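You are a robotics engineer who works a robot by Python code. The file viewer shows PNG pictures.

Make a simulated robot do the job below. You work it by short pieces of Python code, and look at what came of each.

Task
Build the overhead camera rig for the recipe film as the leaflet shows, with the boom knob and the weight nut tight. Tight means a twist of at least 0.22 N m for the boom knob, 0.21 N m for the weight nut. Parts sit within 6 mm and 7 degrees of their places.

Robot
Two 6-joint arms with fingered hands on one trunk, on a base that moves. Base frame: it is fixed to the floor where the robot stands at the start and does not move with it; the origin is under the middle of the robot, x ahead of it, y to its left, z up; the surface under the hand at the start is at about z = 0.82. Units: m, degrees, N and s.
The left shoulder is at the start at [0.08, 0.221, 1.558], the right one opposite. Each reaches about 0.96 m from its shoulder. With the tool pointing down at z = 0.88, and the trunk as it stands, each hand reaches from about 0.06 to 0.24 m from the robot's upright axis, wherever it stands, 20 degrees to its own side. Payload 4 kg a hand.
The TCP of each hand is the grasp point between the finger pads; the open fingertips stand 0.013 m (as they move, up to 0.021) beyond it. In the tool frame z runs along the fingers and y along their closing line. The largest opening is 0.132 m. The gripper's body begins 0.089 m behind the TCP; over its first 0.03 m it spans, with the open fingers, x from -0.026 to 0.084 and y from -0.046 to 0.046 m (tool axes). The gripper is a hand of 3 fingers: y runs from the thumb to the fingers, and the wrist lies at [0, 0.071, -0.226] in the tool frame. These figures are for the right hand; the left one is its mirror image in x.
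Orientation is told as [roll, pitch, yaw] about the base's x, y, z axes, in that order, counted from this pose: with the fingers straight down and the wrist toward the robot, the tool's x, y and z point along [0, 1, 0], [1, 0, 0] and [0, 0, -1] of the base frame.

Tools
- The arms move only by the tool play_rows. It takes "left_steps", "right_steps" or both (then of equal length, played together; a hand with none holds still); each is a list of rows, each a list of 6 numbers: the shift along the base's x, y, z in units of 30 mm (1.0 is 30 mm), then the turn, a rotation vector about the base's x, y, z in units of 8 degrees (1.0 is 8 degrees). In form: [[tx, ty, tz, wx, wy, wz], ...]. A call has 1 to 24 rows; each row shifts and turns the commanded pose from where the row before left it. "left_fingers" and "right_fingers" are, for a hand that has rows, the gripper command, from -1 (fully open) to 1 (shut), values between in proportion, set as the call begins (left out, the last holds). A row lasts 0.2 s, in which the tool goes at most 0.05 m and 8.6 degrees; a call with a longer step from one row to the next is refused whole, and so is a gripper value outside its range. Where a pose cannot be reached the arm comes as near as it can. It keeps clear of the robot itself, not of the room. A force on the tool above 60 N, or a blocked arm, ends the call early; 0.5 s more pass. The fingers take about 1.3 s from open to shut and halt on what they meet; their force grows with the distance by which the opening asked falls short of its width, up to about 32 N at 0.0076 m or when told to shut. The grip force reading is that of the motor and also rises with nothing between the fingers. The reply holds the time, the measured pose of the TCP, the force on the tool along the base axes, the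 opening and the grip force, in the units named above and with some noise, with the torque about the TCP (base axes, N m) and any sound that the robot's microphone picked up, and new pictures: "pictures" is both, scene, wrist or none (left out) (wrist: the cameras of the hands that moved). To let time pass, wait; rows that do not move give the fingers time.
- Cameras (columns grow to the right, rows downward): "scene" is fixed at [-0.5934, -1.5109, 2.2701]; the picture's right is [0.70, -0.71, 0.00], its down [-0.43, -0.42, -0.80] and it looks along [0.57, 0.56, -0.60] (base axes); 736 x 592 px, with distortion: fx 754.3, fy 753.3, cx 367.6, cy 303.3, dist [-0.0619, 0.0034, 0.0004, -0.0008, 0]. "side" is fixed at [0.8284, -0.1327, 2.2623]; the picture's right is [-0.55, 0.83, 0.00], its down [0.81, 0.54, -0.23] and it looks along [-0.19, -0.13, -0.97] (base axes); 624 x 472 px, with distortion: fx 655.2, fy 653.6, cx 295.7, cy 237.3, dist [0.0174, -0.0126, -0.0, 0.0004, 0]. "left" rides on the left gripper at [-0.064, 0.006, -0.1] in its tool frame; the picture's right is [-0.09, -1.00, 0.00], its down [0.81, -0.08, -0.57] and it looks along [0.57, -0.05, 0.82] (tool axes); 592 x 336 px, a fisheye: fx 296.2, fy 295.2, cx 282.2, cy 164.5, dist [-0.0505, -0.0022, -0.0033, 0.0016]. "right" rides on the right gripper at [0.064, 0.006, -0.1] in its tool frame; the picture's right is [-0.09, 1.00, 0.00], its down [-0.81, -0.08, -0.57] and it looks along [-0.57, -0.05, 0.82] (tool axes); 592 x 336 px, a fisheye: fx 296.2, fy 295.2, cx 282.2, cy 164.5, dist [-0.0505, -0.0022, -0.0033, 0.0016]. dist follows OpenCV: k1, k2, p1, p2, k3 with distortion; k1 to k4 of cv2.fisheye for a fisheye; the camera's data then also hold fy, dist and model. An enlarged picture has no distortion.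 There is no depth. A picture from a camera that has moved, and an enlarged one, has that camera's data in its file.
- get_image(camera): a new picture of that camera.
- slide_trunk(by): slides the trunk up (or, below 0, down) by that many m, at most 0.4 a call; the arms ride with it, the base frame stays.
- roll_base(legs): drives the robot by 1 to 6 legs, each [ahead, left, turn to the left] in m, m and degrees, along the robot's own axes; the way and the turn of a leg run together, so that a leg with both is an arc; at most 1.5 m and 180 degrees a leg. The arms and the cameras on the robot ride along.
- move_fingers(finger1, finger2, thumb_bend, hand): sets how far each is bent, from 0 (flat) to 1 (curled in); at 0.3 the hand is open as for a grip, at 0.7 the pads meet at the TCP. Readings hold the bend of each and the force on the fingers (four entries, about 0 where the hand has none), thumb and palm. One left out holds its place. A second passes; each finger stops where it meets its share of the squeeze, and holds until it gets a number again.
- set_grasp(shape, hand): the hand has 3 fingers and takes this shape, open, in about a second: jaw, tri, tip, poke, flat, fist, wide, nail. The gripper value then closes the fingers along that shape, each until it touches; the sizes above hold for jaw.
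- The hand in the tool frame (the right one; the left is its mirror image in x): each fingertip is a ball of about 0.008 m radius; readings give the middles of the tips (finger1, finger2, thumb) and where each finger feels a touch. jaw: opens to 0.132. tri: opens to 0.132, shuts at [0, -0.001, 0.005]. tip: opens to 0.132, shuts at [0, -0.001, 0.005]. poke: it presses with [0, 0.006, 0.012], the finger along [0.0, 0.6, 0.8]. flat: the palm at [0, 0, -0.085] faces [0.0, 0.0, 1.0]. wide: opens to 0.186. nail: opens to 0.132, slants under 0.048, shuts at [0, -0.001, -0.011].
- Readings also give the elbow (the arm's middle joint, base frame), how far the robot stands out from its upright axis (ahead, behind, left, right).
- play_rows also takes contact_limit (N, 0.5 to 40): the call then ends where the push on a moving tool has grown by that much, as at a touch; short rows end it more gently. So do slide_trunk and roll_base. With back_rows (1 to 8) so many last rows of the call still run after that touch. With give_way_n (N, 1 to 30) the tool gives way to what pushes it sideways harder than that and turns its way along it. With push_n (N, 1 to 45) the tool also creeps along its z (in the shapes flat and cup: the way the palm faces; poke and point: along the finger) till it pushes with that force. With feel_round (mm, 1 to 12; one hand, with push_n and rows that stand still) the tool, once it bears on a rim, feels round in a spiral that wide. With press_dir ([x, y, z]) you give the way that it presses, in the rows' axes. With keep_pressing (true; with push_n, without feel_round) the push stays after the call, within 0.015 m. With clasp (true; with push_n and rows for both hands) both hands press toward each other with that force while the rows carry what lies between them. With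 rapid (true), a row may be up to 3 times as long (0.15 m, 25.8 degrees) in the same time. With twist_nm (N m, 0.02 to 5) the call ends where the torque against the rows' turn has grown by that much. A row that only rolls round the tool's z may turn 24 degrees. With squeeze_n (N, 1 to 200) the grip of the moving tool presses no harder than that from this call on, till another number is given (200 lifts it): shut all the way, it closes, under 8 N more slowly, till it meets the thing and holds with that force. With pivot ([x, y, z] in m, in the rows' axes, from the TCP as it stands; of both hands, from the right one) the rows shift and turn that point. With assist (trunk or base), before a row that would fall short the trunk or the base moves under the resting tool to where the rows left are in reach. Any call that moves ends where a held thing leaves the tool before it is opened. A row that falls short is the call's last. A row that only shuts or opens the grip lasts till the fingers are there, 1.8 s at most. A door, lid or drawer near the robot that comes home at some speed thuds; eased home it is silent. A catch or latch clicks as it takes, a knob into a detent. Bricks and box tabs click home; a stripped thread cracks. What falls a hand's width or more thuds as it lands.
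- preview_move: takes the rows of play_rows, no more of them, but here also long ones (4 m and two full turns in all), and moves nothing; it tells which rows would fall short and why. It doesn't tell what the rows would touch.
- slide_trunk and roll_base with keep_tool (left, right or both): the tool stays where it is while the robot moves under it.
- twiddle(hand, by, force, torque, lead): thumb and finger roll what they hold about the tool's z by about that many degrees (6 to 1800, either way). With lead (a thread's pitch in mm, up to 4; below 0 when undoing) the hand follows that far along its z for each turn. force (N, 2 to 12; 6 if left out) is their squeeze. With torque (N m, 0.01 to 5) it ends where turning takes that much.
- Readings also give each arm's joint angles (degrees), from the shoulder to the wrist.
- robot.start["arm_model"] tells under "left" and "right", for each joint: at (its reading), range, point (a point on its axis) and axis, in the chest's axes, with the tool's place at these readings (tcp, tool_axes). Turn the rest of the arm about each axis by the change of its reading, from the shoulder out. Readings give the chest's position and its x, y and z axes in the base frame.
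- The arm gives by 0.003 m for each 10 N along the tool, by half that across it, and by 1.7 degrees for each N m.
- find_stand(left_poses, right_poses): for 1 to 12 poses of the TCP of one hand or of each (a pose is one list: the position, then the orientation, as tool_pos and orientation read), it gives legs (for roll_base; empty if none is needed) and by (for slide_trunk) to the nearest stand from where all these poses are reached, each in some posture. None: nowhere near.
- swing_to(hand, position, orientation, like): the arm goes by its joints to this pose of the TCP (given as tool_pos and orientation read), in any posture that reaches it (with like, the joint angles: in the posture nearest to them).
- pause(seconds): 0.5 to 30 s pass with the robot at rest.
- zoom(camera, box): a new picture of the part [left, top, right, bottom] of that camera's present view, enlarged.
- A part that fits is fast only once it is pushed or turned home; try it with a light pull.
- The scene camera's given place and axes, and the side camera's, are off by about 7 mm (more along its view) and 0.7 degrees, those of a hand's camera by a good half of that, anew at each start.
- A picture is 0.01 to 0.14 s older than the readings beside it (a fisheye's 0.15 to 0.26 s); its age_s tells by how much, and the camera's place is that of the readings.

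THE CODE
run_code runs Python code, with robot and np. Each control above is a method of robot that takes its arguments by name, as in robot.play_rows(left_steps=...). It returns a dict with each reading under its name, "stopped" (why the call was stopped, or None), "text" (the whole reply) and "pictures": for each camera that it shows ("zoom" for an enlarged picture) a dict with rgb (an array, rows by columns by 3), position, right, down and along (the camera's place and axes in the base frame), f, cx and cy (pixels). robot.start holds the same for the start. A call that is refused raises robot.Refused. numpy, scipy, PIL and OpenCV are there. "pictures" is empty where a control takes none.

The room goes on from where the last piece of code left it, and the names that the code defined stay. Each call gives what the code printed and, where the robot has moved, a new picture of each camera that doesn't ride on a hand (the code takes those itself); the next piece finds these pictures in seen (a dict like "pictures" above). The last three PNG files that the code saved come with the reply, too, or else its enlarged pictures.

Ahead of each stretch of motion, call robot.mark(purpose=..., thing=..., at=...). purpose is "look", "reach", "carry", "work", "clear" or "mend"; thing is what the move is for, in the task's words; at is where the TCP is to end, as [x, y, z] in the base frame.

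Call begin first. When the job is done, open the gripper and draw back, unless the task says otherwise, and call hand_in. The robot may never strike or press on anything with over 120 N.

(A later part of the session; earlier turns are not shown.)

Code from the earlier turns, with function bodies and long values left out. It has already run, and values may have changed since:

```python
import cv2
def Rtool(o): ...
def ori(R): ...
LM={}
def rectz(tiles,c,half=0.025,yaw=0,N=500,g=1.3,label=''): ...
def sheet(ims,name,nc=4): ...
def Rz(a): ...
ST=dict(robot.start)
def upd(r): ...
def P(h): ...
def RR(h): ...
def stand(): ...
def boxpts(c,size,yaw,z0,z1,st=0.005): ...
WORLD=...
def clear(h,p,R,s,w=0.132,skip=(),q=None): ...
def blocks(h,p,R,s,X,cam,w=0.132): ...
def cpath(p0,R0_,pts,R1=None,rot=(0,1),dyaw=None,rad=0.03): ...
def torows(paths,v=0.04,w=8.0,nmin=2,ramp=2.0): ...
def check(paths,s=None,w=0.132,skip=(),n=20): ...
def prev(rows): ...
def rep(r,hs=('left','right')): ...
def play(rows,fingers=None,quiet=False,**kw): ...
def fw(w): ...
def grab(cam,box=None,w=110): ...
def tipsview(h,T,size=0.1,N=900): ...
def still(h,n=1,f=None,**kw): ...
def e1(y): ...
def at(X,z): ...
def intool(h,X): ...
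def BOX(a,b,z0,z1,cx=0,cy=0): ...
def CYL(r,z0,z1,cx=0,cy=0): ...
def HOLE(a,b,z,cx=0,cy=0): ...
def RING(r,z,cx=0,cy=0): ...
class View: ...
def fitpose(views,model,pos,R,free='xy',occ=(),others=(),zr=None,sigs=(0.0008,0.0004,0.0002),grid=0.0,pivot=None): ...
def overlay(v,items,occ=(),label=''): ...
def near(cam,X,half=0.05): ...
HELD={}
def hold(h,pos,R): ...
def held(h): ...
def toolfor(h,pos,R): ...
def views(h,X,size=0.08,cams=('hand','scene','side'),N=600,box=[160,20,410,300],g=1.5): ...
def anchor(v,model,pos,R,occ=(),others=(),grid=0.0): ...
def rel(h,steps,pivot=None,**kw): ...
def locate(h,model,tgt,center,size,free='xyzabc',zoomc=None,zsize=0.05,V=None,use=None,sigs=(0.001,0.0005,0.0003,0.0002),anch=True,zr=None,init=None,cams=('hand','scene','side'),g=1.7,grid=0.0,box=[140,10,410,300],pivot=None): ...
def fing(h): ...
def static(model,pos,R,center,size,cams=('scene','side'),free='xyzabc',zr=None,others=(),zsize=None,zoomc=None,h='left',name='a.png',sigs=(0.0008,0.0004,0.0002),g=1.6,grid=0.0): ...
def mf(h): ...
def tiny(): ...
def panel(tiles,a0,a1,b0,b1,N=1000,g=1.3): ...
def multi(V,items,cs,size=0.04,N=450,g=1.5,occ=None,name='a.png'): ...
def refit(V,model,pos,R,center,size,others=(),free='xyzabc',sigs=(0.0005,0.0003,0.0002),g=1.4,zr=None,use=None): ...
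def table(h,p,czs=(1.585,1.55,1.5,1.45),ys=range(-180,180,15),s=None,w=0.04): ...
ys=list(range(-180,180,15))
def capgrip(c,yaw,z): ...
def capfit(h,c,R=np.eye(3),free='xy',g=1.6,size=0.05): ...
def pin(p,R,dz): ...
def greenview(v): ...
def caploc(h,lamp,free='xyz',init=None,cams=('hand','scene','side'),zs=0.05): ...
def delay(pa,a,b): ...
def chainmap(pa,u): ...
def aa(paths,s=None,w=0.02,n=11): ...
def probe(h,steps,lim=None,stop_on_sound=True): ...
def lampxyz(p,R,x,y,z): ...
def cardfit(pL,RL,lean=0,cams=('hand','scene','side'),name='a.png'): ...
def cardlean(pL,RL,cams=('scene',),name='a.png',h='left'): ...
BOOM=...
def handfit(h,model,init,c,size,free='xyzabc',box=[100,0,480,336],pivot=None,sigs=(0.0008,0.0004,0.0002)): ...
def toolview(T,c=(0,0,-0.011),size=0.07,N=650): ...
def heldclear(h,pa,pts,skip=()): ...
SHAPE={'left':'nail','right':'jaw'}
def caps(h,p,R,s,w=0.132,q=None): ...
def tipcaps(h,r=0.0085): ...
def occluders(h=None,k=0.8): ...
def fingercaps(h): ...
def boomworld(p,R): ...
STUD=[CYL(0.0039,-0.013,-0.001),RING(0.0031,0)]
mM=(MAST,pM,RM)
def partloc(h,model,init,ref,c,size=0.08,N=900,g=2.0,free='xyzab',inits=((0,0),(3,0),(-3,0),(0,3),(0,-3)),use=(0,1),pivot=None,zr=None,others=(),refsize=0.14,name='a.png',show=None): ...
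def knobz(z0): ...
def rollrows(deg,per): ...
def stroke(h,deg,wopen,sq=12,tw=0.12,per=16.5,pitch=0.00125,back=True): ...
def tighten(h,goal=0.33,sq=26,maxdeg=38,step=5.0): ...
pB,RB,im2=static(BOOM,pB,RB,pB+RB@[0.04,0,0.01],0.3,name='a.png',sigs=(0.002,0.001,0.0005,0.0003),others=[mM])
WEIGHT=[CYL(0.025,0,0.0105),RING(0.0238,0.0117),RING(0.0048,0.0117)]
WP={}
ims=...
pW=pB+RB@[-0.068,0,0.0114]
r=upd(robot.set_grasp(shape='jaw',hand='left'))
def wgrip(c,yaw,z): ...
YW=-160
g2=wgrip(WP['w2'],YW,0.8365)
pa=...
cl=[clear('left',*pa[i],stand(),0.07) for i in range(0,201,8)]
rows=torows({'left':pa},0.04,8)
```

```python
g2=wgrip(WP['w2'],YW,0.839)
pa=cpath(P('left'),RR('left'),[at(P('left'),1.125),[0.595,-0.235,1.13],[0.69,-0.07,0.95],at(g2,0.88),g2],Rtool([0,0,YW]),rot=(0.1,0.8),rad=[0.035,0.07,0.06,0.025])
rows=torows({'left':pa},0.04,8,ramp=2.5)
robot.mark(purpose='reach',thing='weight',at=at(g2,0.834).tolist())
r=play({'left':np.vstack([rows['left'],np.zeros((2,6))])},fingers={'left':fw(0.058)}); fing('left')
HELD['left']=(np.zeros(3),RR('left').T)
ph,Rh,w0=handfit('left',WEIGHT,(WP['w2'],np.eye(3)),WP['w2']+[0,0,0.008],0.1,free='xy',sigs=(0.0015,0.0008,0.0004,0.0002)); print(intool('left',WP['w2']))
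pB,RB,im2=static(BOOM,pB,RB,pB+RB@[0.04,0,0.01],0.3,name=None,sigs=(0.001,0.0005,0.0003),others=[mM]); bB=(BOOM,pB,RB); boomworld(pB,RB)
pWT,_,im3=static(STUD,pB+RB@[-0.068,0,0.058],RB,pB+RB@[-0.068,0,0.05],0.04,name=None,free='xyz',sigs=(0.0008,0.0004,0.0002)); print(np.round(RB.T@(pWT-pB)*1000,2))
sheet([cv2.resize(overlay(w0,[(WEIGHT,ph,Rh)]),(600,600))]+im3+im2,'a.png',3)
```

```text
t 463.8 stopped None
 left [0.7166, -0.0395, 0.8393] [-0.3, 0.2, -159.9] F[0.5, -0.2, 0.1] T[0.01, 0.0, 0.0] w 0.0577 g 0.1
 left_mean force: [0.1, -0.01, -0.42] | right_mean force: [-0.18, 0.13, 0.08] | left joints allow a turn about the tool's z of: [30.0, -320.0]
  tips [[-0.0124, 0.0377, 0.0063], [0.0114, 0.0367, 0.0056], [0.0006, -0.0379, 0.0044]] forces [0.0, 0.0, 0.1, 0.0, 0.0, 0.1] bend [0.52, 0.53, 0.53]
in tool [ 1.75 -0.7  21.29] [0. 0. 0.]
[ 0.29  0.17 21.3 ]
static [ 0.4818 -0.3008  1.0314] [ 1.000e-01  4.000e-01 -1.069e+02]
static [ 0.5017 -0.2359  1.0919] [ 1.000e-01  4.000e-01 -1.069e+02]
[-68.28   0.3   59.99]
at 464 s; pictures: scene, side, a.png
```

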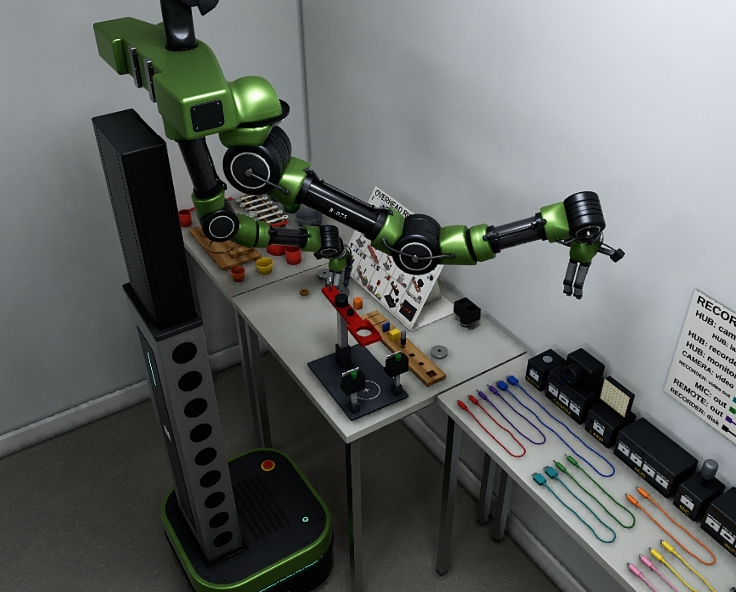

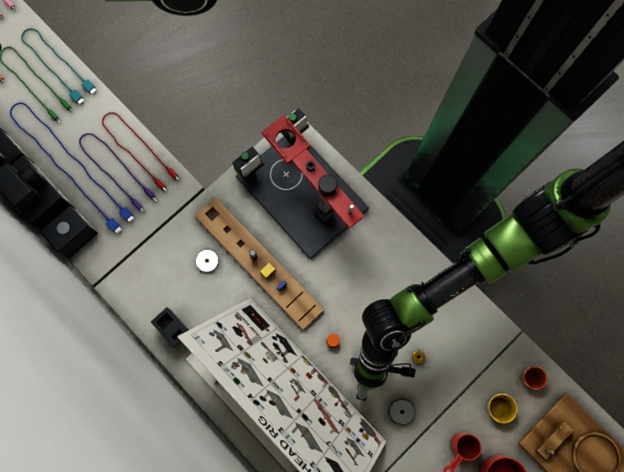

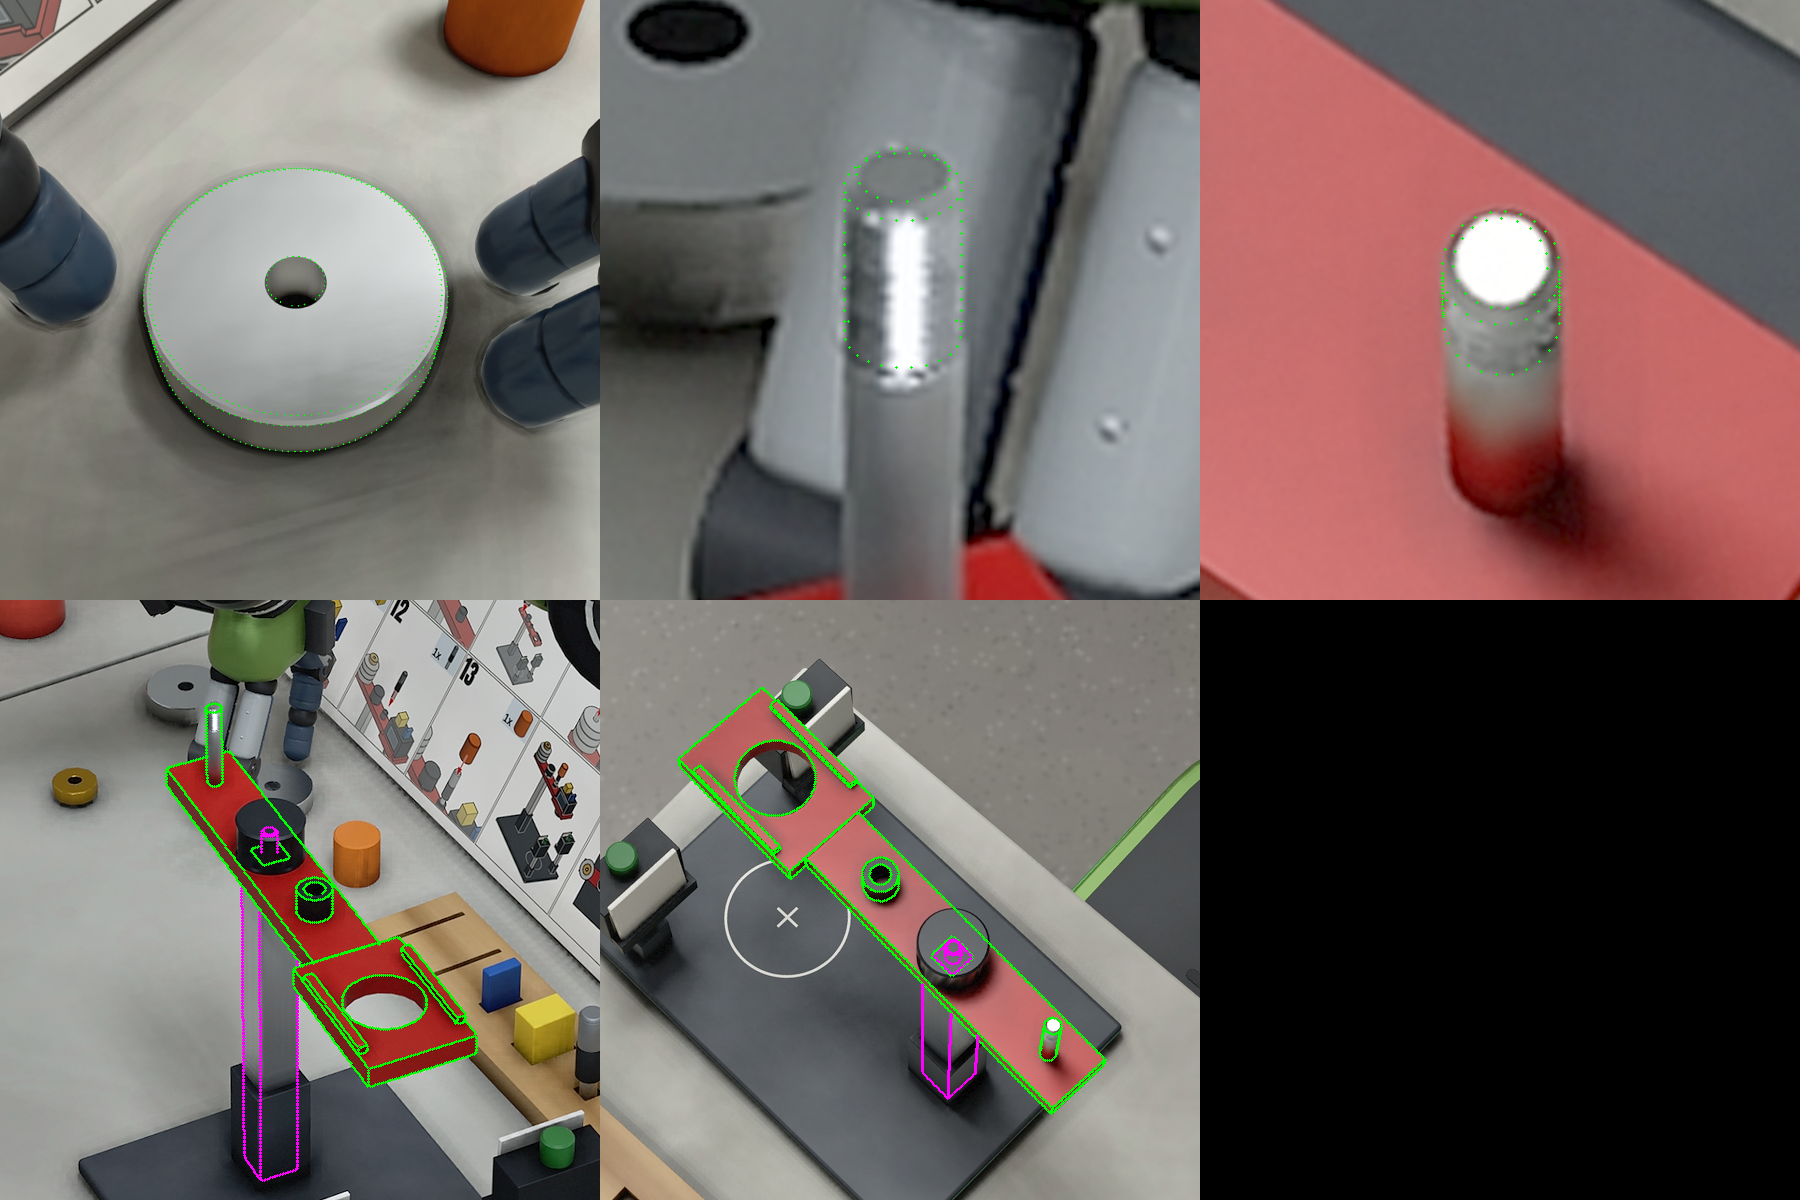

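```python
BOOM[6]=CYL(0.004,0.0114,0.0595,cx=-0.068); bB=(BOOM,pB,RB)
d=RR('left')@np.array([1.2,-1.3,0])
r=rel('left',[(d+[0,0,-3.5],None,2),((0,0,-4.5),None,4),((0,0,0),None,1)],contact_limit=2.0); print(ST['left_touch'])
r=still('left',4,f=1,squeeze_n=14,push_n=3); fing('left')
ph,Rh,w0=handfit('left',WEIGHT,(WP['w2'],np.eye(3)),WP['w2']+[0,0,0.008],0.1,free='xy',sigs=(0.0015,0.0008,0.0004,0.0002)); hold('left',ph,Rh)
def carryplan(h,yaw,tgt,via,R0=None,w=0.045,top=0.025,rot=(0.1,0.8),lift=0.06):
    Rt=Rz(yaw-ori(RR(h))[2])@held(h)[1] if R0 is None else R0
    t,Rtt=toolfor(h,tgt,Rt)
    pa=cpath(P(h),RR(h),[P(h)+[0,0,lift]]+via+[t+[0,0,top],t],Rtt,rot=rot,rad=[0.04]+[0.07]*len(via)+[top*0.8])
    cl=[clear(h,*pa[i],stand(),w) for i in range(0,201,10)]; print([(c[0],c[1][:3],c[2]) for c in cl]); check({h:pa},w=w); return pa,t
pa,tW=carryplan('left',165,pWT+[0,0,0.005],[[0.63,-0.16,1.06],[0.56,-0.235,1.135]],top=0.022)
WPTS=boxpts((0,0),(0.05,0.05),0,0,0.012,0.006); WPTS=WPTS[np.hypot(WPTS[:,0],WPTS[:,1])<0.026]
print([x[0] for x in heldclear('left',pa,WPTS)[::3]])
rows=torows({'left':pa},0.036,8,ramp=2.5); prev(rows); sheet([overlay(w0,[(WEIGHT,ph,Rh)])],'a.png')
```

```text
t 465.5 stopped stopped in row 6 (left hand): the force on the tool changed by as much as was asked; the commanded pose now lies on the row's line, as far along as the tool got
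 left [0.7191, -0.0398, 0.8353] [-0.3, 0.1, -159.9] F[-0.2, 0.4, -0.8] T[0.03, 0.02, 0.03] w 0.0580 g 0.1
 left joints allow a turn about the tool's z of: [30.0, -320.0] | stopped in row 6 (left hand): the force on the tool changed by as much as was asked; the commanded pose now lies on the row's line, as far along as the tool got
[[-0.007, 0.0145, -0.0046], [0.0093, 0.0163, -0.0072], [0.0001, -0.0154, -0.0131]]
t 467.4 stopped None
 left [0.717, -0.0411, 0.8332] [-0.2, 0.0, -160.1] F[-1.6, 0.3, 3.6] T[-0.06, 0.14, -0.03] w 0.0432 g 13.5
 left_mean force: [-0.67, 0.43, 2.88] | left_touch: [[-0.0093, 0.0261, 0.0076], [0.0101, 0.0256, 0.0074], [-0.0005, -0.0234, 0.002]] | right_mean force: [0.01, -0.31, 0.0] | left joints allow a turn about the tool's z of: [30.0, -320.0]
  tips [[-0.013, 0.0297, 0.0047], [0.0113, 0.0304, 0.0057], [0.0005, -0.029, 0.0024]] forces [8.2, 9.7, 0.0, 0.0, 13.3, 0.1] bend [0.57, 0.57, 0.57]
in tool [ 0.51  0.09 15.2 ] [ 0.2 -0.1 -0.2]
[(0.04, 'tip', 'leaf'), (0.043, 'tip', 'foam'), (0.047, 'tip', 'foam'), (0.057, 'tip', 'foam'), (0.069, 'tip', 'foam'), (0.084, 'tip', 'foam'), (0.102, 'tip', 'foam'), (0.115, 'tip', 'foam'), (0.118, 'fin', 'boom'), (0.105, 'fin', 'boom'), (0.094, 'fin', 'boom'), (0.086, 'fin', 'boom'), (0.076, 'tip', 'boom'), (0.064, 'tip', 'boom'), (0.057, 'tip', 'boom'), (0.047, 'tip', 'boom'), (0.034, 'tip', 'boom'), (0.029, 'tip', 'boom'), (0.031, 'tip', 'boom'), (0.033, 'tip', 'boom'), (0.023, 'tip', 'boom')]
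left clear (0.023, 'tip', 'boom', 200) margin 20.9 Dmax 0.642 zmin 0.833 maxjump 6.0 end [ -56.   -5.  124.  -31.  -92. -136.]
arm-arm 0.204
[(0.047, 'leaf'), (0.048, 'foam'), (0.051, 'foam'), (0.061, 'foam'), (0.076, 'foam'), (0.095, 'foam'), (0.116, 'foam'), (0.137, 'foam'), (0.13, 'boom'), (0.11, 'boom'), (0.091, 'boom'), (0.074, 'boom'), (0.064, 'boom'), (0.054, 'boom'), (0.039, 'boom'), (0.03, 'boom'), (0.029, 'boom')]
16 rows; every row is in reach
left fingertips at the last pose, as now bent (base frame): [[0.477, -0.215, 1.107], [0.471, -0.238, 1.107], [0.531, -0.242, 1.109]]
at 467 s; pictures: scene, side, a.png
```

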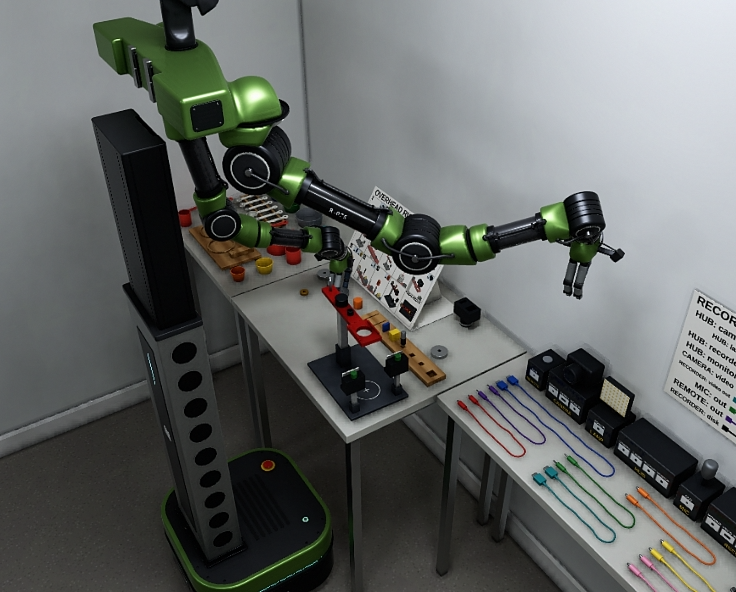

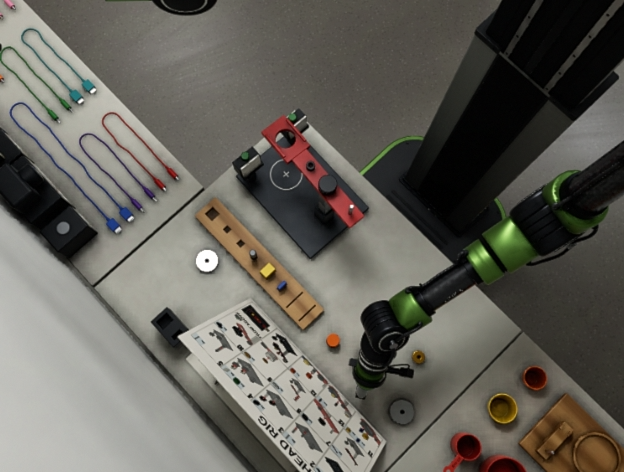

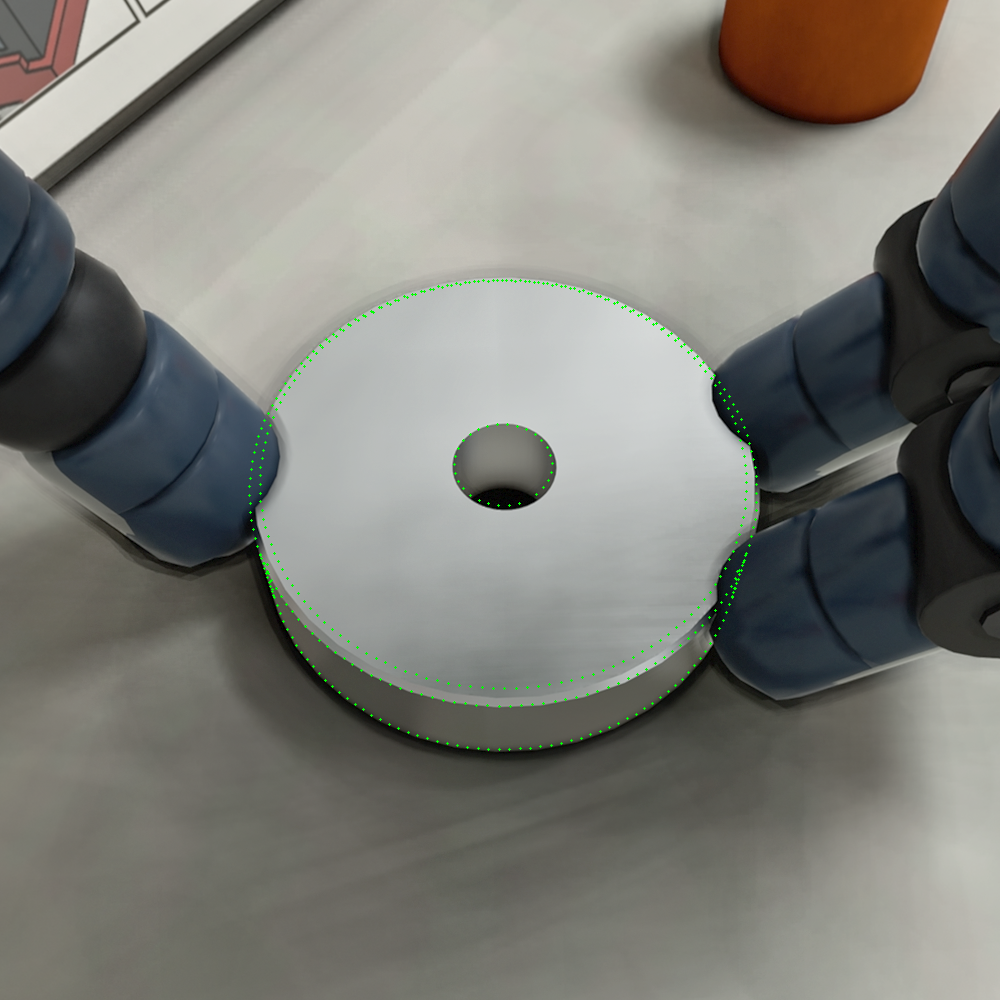

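```python
import inspect
tiny()
```

```text
at 467 s; pictures: t.png
```

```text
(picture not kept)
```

```python
tiny()
```

```text
at 467 s; pictures: t.png
```

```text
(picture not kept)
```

```python
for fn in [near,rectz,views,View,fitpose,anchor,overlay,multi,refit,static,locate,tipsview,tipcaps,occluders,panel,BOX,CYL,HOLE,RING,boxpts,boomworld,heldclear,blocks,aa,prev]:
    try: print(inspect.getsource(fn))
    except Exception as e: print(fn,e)
tiny()
```

```text
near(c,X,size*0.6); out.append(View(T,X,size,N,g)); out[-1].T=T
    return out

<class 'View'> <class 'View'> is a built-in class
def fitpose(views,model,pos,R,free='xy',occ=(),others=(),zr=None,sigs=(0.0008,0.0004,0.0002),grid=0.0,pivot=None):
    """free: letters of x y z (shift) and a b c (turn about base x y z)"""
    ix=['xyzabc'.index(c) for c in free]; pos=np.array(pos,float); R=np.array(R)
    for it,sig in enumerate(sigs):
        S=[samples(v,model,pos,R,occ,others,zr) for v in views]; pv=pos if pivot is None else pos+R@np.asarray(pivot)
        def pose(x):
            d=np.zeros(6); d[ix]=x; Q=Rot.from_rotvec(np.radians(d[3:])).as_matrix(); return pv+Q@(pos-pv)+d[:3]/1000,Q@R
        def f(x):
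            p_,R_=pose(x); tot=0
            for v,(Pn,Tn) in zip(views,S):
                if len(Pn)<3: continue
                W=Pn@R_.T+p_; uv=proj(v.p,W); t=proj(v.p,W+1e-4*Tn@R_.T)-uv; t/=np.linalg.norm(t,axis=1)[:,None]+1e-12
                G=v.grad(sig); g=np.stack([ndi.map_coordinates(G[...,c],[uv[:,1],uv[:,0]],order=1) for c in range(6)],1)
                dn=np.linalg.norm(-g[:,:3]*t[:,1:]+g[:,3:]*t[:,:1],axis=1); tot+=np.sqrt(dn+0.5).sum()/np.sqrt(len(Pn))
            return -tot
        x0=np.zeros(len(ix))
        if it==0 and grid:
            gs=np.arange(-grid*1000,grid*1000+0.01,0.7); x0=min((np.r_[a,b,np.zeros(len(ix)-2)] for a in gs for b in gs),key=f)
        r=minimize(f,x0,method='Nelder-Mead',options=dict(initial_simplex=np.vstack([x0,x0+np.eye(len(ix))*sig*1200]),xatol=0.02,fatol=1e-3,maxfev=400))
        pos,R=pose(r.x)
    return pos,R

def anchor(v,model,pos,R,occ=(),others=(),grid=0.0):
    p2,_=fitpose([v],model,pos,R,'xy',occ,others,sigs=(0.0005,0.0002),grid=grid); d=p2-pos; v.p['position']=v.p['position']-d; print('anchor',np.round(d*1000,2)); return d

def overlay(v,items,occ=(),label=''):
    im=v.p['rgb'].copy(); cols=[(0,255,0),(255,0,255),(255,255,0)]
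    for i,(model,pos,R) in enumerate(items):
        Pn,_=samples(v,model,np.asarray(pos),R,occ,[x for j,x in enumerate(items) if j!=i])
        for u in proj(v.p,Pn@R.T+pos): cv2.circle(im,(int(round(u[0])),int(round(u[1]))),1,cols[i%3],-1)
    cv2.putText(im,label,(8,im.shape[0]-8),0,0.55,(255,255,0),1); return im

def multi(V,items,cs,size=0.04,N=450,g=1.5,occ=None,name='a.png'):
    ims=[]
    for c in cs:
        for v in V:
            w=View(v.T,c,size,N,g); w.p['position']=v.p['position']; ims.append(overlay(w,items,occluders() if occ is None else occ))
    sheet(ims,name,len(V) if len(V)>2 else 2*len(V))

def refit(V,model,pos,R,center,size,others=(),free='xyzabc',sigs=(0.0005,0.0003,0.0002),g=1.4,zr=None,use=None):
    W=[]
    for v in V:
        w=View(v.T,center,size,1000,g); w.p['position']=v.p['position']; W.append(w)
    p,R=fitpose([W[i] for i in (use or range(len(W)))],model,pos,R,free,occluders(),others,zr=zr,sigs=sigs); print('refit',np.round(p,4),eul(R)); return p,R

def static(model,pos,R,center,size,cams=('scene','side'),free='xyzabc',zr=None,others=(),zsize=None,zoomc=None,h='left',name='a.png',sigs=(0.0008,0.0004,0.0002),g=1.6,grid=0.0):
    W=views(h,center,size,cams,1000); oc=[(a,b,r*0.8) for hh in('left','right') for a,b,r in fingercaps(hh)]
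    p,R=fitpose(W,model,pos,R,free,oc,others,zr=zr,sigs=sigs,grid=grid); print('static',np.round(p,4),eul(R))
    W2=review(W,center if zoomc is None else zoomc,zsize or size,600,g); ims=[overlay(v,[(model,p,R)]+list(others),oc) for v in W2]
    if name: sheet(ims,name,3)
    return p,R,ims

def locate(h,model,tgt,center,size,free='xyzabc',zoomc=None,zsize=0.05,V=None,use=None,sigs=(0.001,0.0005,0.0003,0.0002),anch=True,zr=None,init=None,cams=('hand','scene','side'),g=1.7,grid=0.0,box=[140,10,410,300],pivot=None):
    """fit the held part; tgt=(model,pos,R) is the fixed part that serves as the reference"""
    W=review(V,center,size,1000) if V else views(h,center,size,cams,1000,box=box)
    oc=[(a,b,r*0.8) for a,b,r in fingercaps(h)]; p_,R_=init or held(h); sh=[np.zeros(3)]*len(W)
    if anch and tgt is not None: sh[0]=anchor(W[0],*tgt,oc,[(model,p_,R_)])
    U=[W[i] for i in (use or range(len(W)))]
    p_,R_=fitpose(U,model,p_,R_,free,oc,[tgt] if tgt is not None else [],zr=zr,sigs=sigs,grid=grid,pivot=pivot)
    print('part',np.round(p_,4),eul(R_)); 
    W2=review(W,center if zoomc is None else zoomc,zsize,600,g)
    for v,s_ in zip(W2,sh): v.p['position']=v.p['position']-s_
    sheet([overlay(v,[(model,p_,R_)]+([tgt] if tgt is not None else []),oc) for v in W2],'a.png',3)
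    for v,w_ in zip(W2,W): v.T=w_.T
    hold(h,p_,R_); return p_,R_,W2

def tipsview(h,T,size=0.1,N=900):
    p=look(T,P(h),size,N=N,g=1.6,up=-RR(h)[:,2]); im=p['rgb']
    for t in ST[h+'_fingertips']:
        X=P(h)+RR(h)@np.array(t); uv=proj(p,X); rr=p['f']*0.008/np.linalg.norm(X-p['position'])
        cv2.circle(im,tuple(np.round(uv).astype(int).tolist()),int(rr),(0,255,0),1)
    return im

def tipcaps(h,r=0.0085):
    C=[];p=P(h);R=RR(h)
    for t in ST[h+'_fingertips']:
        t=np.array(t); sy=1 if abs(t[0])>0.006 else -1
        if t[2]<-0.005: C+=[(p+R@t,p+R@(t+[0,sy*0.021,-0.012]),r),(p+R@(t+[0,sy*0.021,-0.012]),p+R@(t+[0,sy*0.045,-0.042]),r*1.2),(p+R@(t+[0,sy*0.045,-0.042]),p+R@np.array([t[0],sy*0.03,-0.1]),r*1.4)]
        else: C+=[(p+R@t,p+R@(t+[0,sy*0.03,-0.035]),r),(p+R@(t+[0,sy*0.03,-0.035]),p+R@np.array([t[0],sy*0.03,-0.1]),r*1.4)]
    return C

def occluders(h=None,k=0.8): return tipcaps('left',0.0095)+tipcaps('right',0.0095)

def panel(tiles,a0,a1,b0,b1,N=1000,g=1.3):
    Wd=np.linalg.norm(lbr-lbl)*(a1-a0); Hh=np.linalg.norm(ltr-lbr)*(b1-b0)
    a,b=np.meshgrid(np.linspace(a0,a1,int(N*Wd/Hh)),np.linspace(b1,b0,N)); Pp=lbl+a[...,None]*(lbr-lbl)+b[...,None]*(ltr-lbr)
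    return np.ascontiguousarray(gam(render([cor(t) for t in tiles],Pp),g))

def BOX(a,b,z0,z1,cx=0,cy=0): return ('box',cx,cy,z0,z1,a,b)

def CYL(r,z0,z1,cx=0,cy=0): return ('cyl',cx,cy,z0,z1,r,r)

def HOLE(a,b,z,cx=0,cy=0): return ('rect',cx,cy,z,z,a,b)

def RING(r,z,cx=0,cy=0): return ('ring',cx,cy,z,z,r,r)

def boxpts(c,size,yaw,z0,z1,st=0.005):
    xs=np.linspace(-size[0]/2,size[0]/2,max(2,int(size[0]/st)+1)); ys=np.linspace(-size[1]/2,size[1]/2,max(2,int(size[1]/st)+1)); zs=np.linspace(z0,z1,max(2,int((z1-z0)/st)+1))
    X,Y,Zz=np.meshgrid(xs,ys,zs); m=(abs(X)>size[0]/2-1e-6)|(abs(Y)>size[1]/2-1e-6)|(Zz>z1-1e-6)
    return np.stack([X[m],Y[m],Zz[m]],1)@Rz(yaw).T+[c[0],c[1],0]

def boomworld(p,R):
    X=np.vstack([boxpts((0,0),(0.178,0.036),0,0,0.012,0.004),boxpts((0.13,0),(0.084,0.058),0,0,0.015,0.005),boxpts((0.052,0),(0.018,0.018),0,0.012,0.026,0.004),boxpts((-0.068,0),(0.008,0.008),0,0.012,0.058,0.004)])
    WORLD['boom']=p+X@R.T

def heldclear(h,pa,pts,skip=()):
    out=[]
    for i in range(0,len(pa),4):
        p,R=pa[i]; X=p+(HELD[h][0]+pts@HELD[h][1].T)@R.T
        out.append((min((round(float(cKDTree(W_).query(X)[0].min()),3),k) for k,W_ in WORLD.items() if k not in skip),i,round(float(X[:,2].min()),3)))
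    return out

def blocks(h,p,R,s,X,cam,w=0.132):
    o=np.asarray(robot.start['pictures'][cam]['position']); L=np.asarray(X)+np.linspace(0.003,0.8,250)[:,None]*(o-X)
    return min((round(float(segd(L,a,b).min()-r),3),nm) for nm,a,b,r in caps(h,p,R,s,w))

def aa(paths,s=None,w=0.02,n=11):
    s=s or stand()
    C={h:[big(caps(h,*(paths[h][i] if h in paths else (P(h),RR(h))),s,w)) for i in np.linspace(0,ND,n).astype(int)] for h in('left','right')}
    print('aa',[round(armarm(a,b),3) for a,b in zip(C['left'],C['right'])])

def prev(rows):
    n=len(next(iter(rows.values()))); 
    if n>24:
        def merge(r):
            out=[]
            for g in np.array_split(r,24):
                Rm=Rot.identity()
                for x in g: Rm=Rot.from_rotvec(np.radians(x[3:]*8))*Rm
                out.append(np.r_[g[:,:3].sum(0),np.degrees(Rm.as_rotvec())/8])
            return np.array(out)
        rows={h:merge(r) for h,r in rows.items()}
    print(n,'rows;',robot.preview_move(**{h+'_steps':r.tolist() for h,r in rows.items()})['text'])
at 467 s; pictures: t.png
```

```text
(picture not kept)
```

```python
print(np.round(rows['left'],2)); print(tW, P('left'), ST['left_orientation']); fing('left')
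print(WEIGHT, STUD)
T=grab('left'); 
from PIL import Image
Image.fromarray(np.hstack([toolview(T,(0,0,0.01),0.09,800),tipsview('left',T,0.12,800)])).save('a.png')
```

```text
[[ 0.    0.    0.38  0.    0.    0.  ]
 [-0.02 -0.02  0.75  0.    0.    0.  ]
 [-0.19 -0.25  1.07 -0.   -0.   -0.05]
 [-0.38 -0.52  0.92 -0.   -0.   -0.26]
 [-0.44 -0.6   0.84  0.    0.   -0.45]
 [-0.44 -0.6   0.84 -0.    0.   -0.58]
 [-0.44 -0.6   0.84 -0.    0.   -0.65]
 [-0.45 -0.61  0.83 -0.   -0.   -0.66]
 [-0.5  -0.62  0.79  0.    0.   -0.63]
 [-0.54 -0.64  0.75 -0.    0.   -0.53]
 [-0.59 -0.66  0.7   0.   -0.   -0.38]
 [-0.66 -0.64  0.64  0.    0.   -0.18]
 [-0.83 -0.54  0.53 -0.    0.   -0.01]
 [-1.08 -0.17  0.15  0.    0.    0.  ]
 [-0.58 -0.01 -0.37  0.    0.    0.  ]
 [-0.03 -0.   -0.37  0.    0.    0.  ]]
[ 0.50192993 -0.23550531  1.11205068] [ 0.717  -0.0411  0.8332] [-0.2, 0.0, -160.1]
  tips [[-0.013, 0.0297, 0.0047], [0.0113, 0.0304, 0.0057], [0.0005, -0.029, 0.0024]] forces [8.2, 9.7, 0.0, 0.0, 13.3, 0.1] bend [0.57, 0.57, 0.57]
[('cyl', 0, 0, 0, 0.0105, 0.025, 0.025), ('ring', 0, 0, 0.0117, 0.0117, 0.0238, 0.0238), ('ring', 0, 0, 0.0117, 0.0117, 0.0048, 0.0048)] [('cyl', 0, 0, -0.013, -0.001, 0.0039, 0.0039), ('ring', 0, 0, 0, 0, 0.0031, 0.0031)]
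at 467 s; pictures: a.png
```

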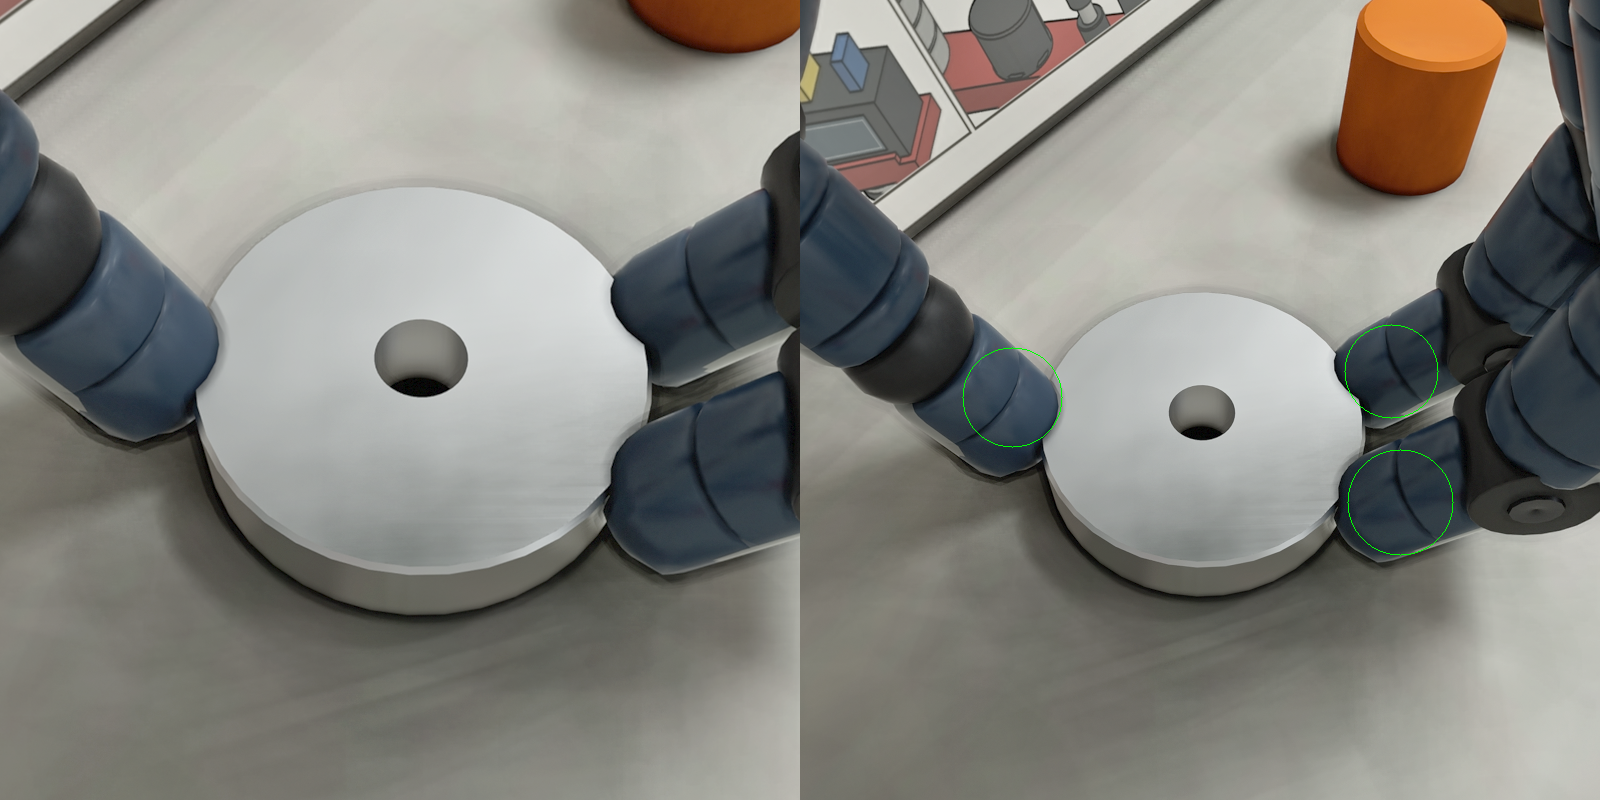

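```python
robot.mark(purpose='carry',thing='weight',at=tW.tolist())
r=play({'left':np.vstack([rows['left'][:1],np.zeros((2,6))])}); fing('left')
print(mf('left'))
p,R,v=handfit('left',WEIGHT,held('left'),held('left')[0]+[0,0,0.006],0.08,free='xyzab')
Image.fromarray(overlay(v,[(WEIGHT,p,R)],tipcaps('left'))).save('a.png')
```

```text
t 468.2 stopped None
 left [0.7186, -0.0404, 0.8438] [-0.2, 0.2, -159.9] F[-0.3, -0.9, -1.3] T[-0.03, 0.0, -0.01] w 0.0427 g 14.2
 left_mean force: [-0.39, 0.3, -1.6] | left_touch: [[-0.0082, 0.0246, 0.0048], [0.0089, 0.0246, 0.0045], [-0.0013, -0.0235, 0.004]] | right_mean force: [-0.01, 0.08, 0.14] | left joints allow a turn about the tool's z of: [30.0, -320.0]
  tips [[-0.013, 0.0297, 0.0047], [0.0113, 0.0304, 0.0057], [0.0005, -0.029, 0.0024]] forces [6.2, 7.6, 0.0, 0.0, 13.3, 0.0] bend [0.57, 0.57, 0.57]
[-0.39  0.3  -1.6 ]
in tool [ 1.09  2.89 14.14] [1.14 0.16 0.02]
at 468 s; pictures: scene, side, a.png
```

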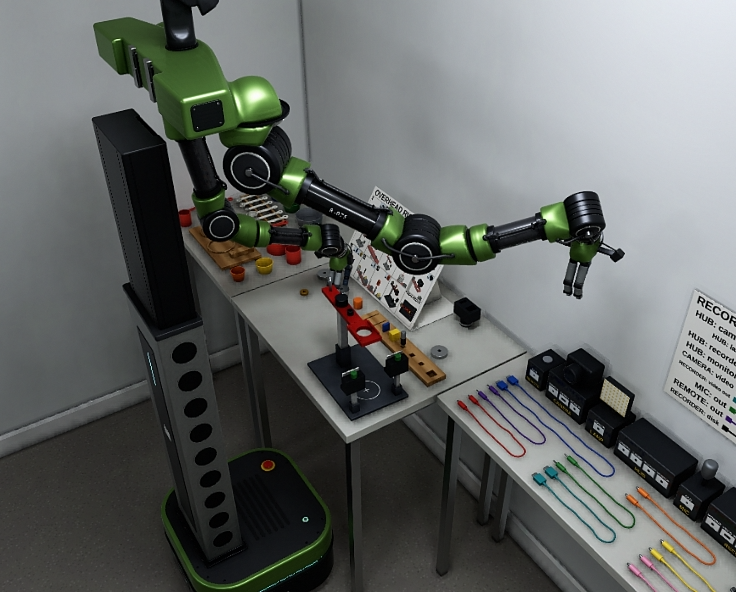

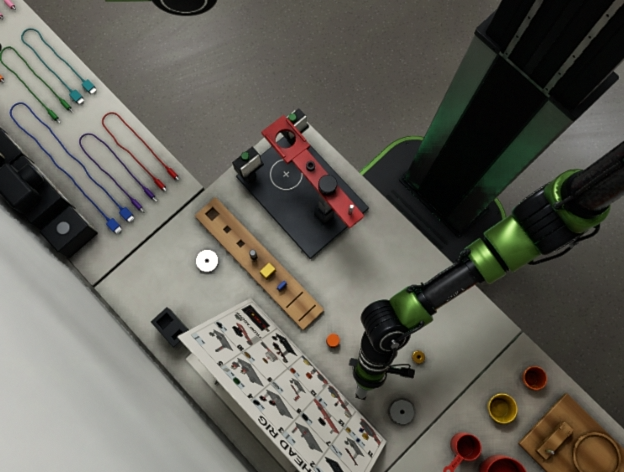

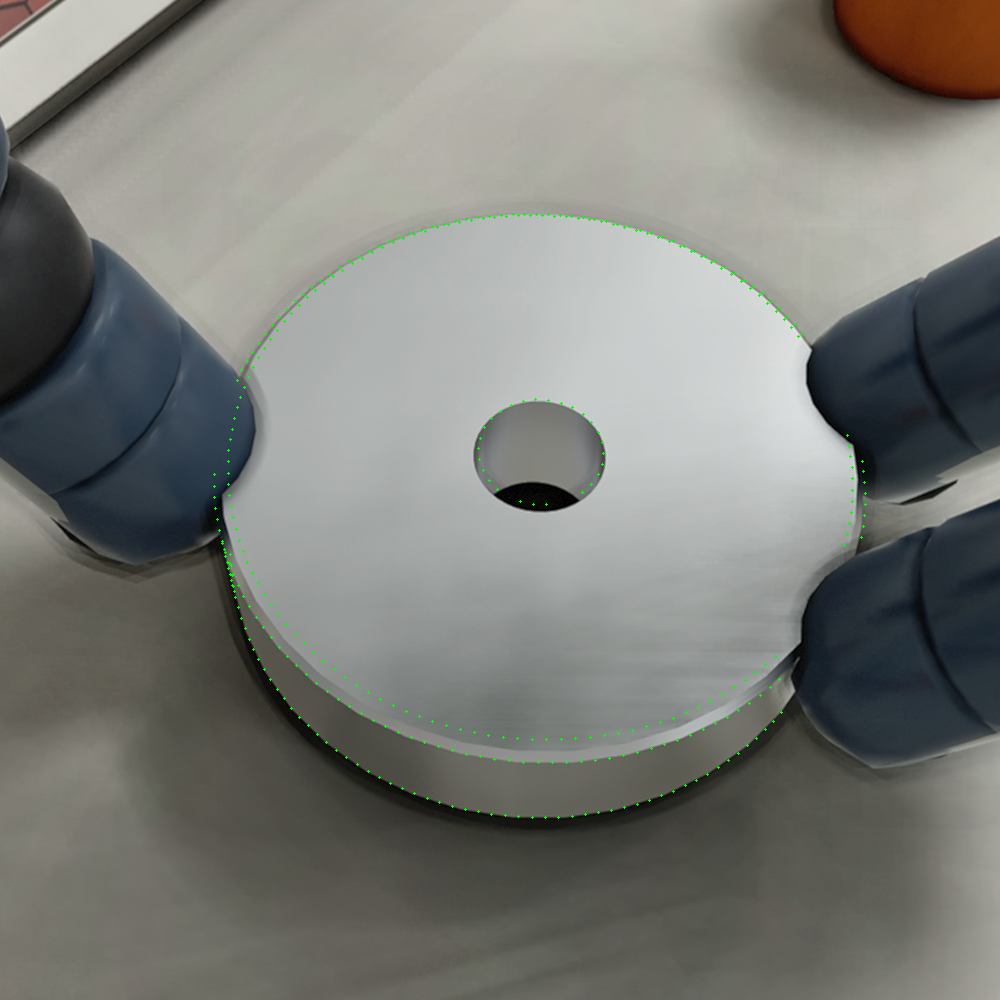

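```python
T2=grab('left')
a=toolview(T,(0,0,0.01),0.09,800); b=toolview(T2,(0,0,0.01),0.09,800)
Image.fromarray(np.hstack([b,(np.abs(a.astype(int)-b)*3).clip(0,255).astype(np.uint8)])).save('a.png')
p,R,v=handfit('left',WEIGHT,held('left'),held('left')[0]+[0,0,0.006],0.08,free='xyzab')
```

```text
in tool [ 1.14  2.87 14.21] [0.89 0.23 0.01]
at 468 s; pictures: a.png
```

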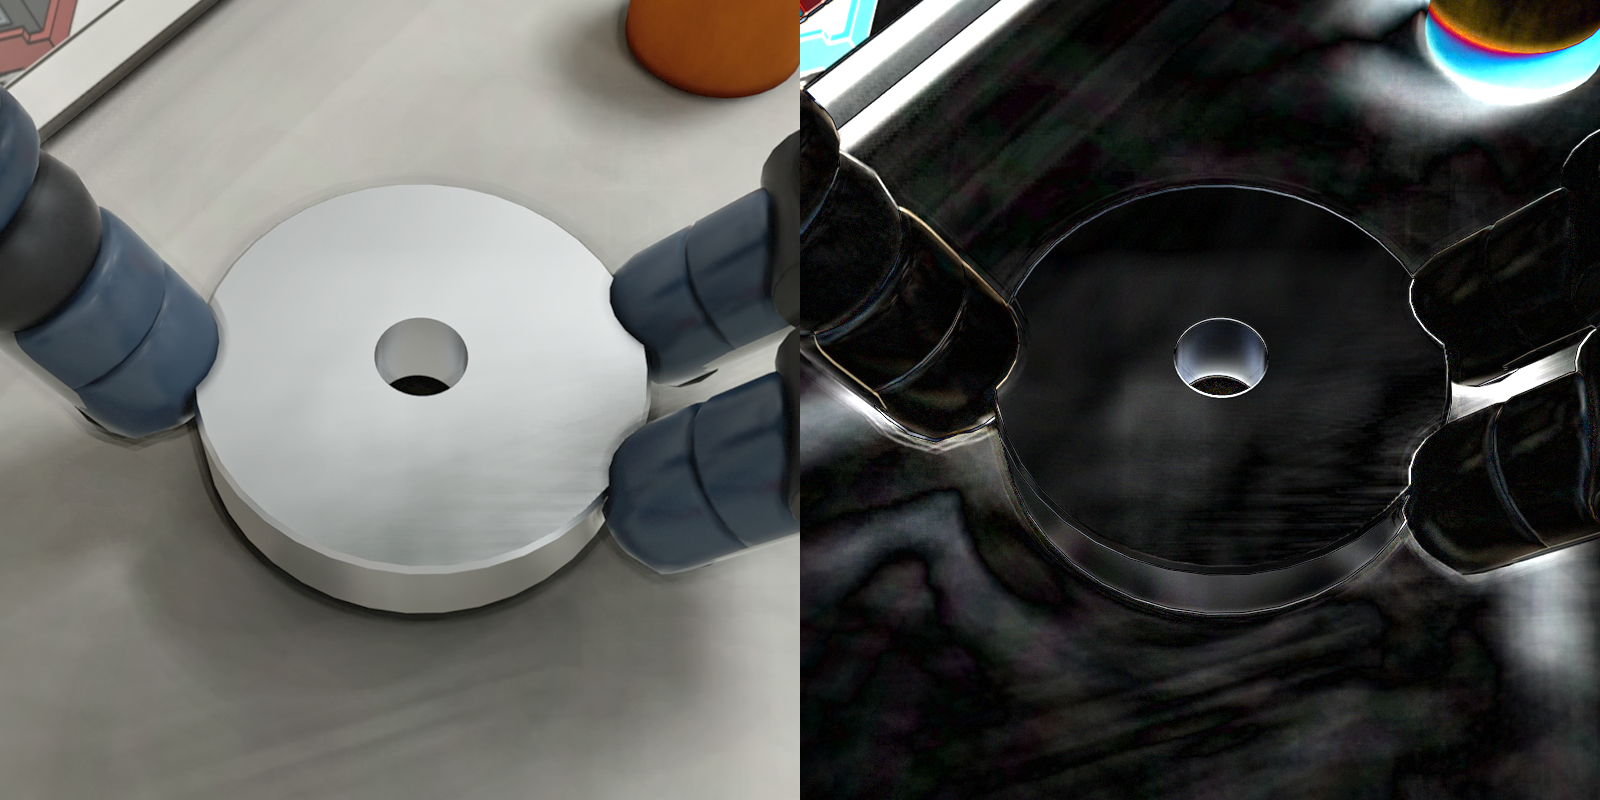

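```python
r=play({'left':np.vstack([rows['left'][1:],np.zeros((2,6))])}); fing('left')
c=pWT+[0,0,0.004]
p_,R_,W=partloc('left',WEIGHT,held('left'),[bB,(STUD,pWT,np.eye(3))],c,size=0.09,use=(0,1,2),N=640)
print((p_-pWT)*1000)
```

```text
t 471.8 stopped None
 left [0.5028, -0.2351, 1.111] [0.0, 0.1, 165.1] F[0.0, -0.6, -1.6] T[-0.01, 0.0, -0.01] w 0.0423 g 14.4
 left_mean force: [-0.6, -0.58, -2.02] | left_touch: [[-0.0079, 0.0246, 0.0056], [0.009, 0.0253, 0.005], [-0.0011, -0.0235, 0.0044]] | right_mean force: [-0.06, -0.2, -0.08] | left joints allow a turn about the tool's z of: [30.0, -40.0]
  tips [[-0.013, 0.0297, 0.0047], [0.0113, 0.0304, 0.0057], [0.0005, -0.029, 0.0024]] forces [6.3, 7.8, 0.0, 0.1, 13.1, 0.1] bend [0.57, 0.57, 0.57]
anchor [1.54 1.32 0.  ]
fits [(np.float64(219.4), [0.0, 0.0, 0.0], [-0.4, -1.4, -34.8]), (np.float64(219.3), [-0.0, -0.0, -0.0], [-0.4, -1.4, -34.8]), (np.float64(219.3), [-0.0, -0.0, -0.0], [-0.4, -1.4, -34.8])]
part [ 0.4997 -0.2353  1.0956] [ -0.4  -1.4 -34.8] in tool [ 1.02  2.98 15.4 ]
[-2.04414999  0.59334399  3.74900469]
at 472 s; pictures: scene, side, a.png
```

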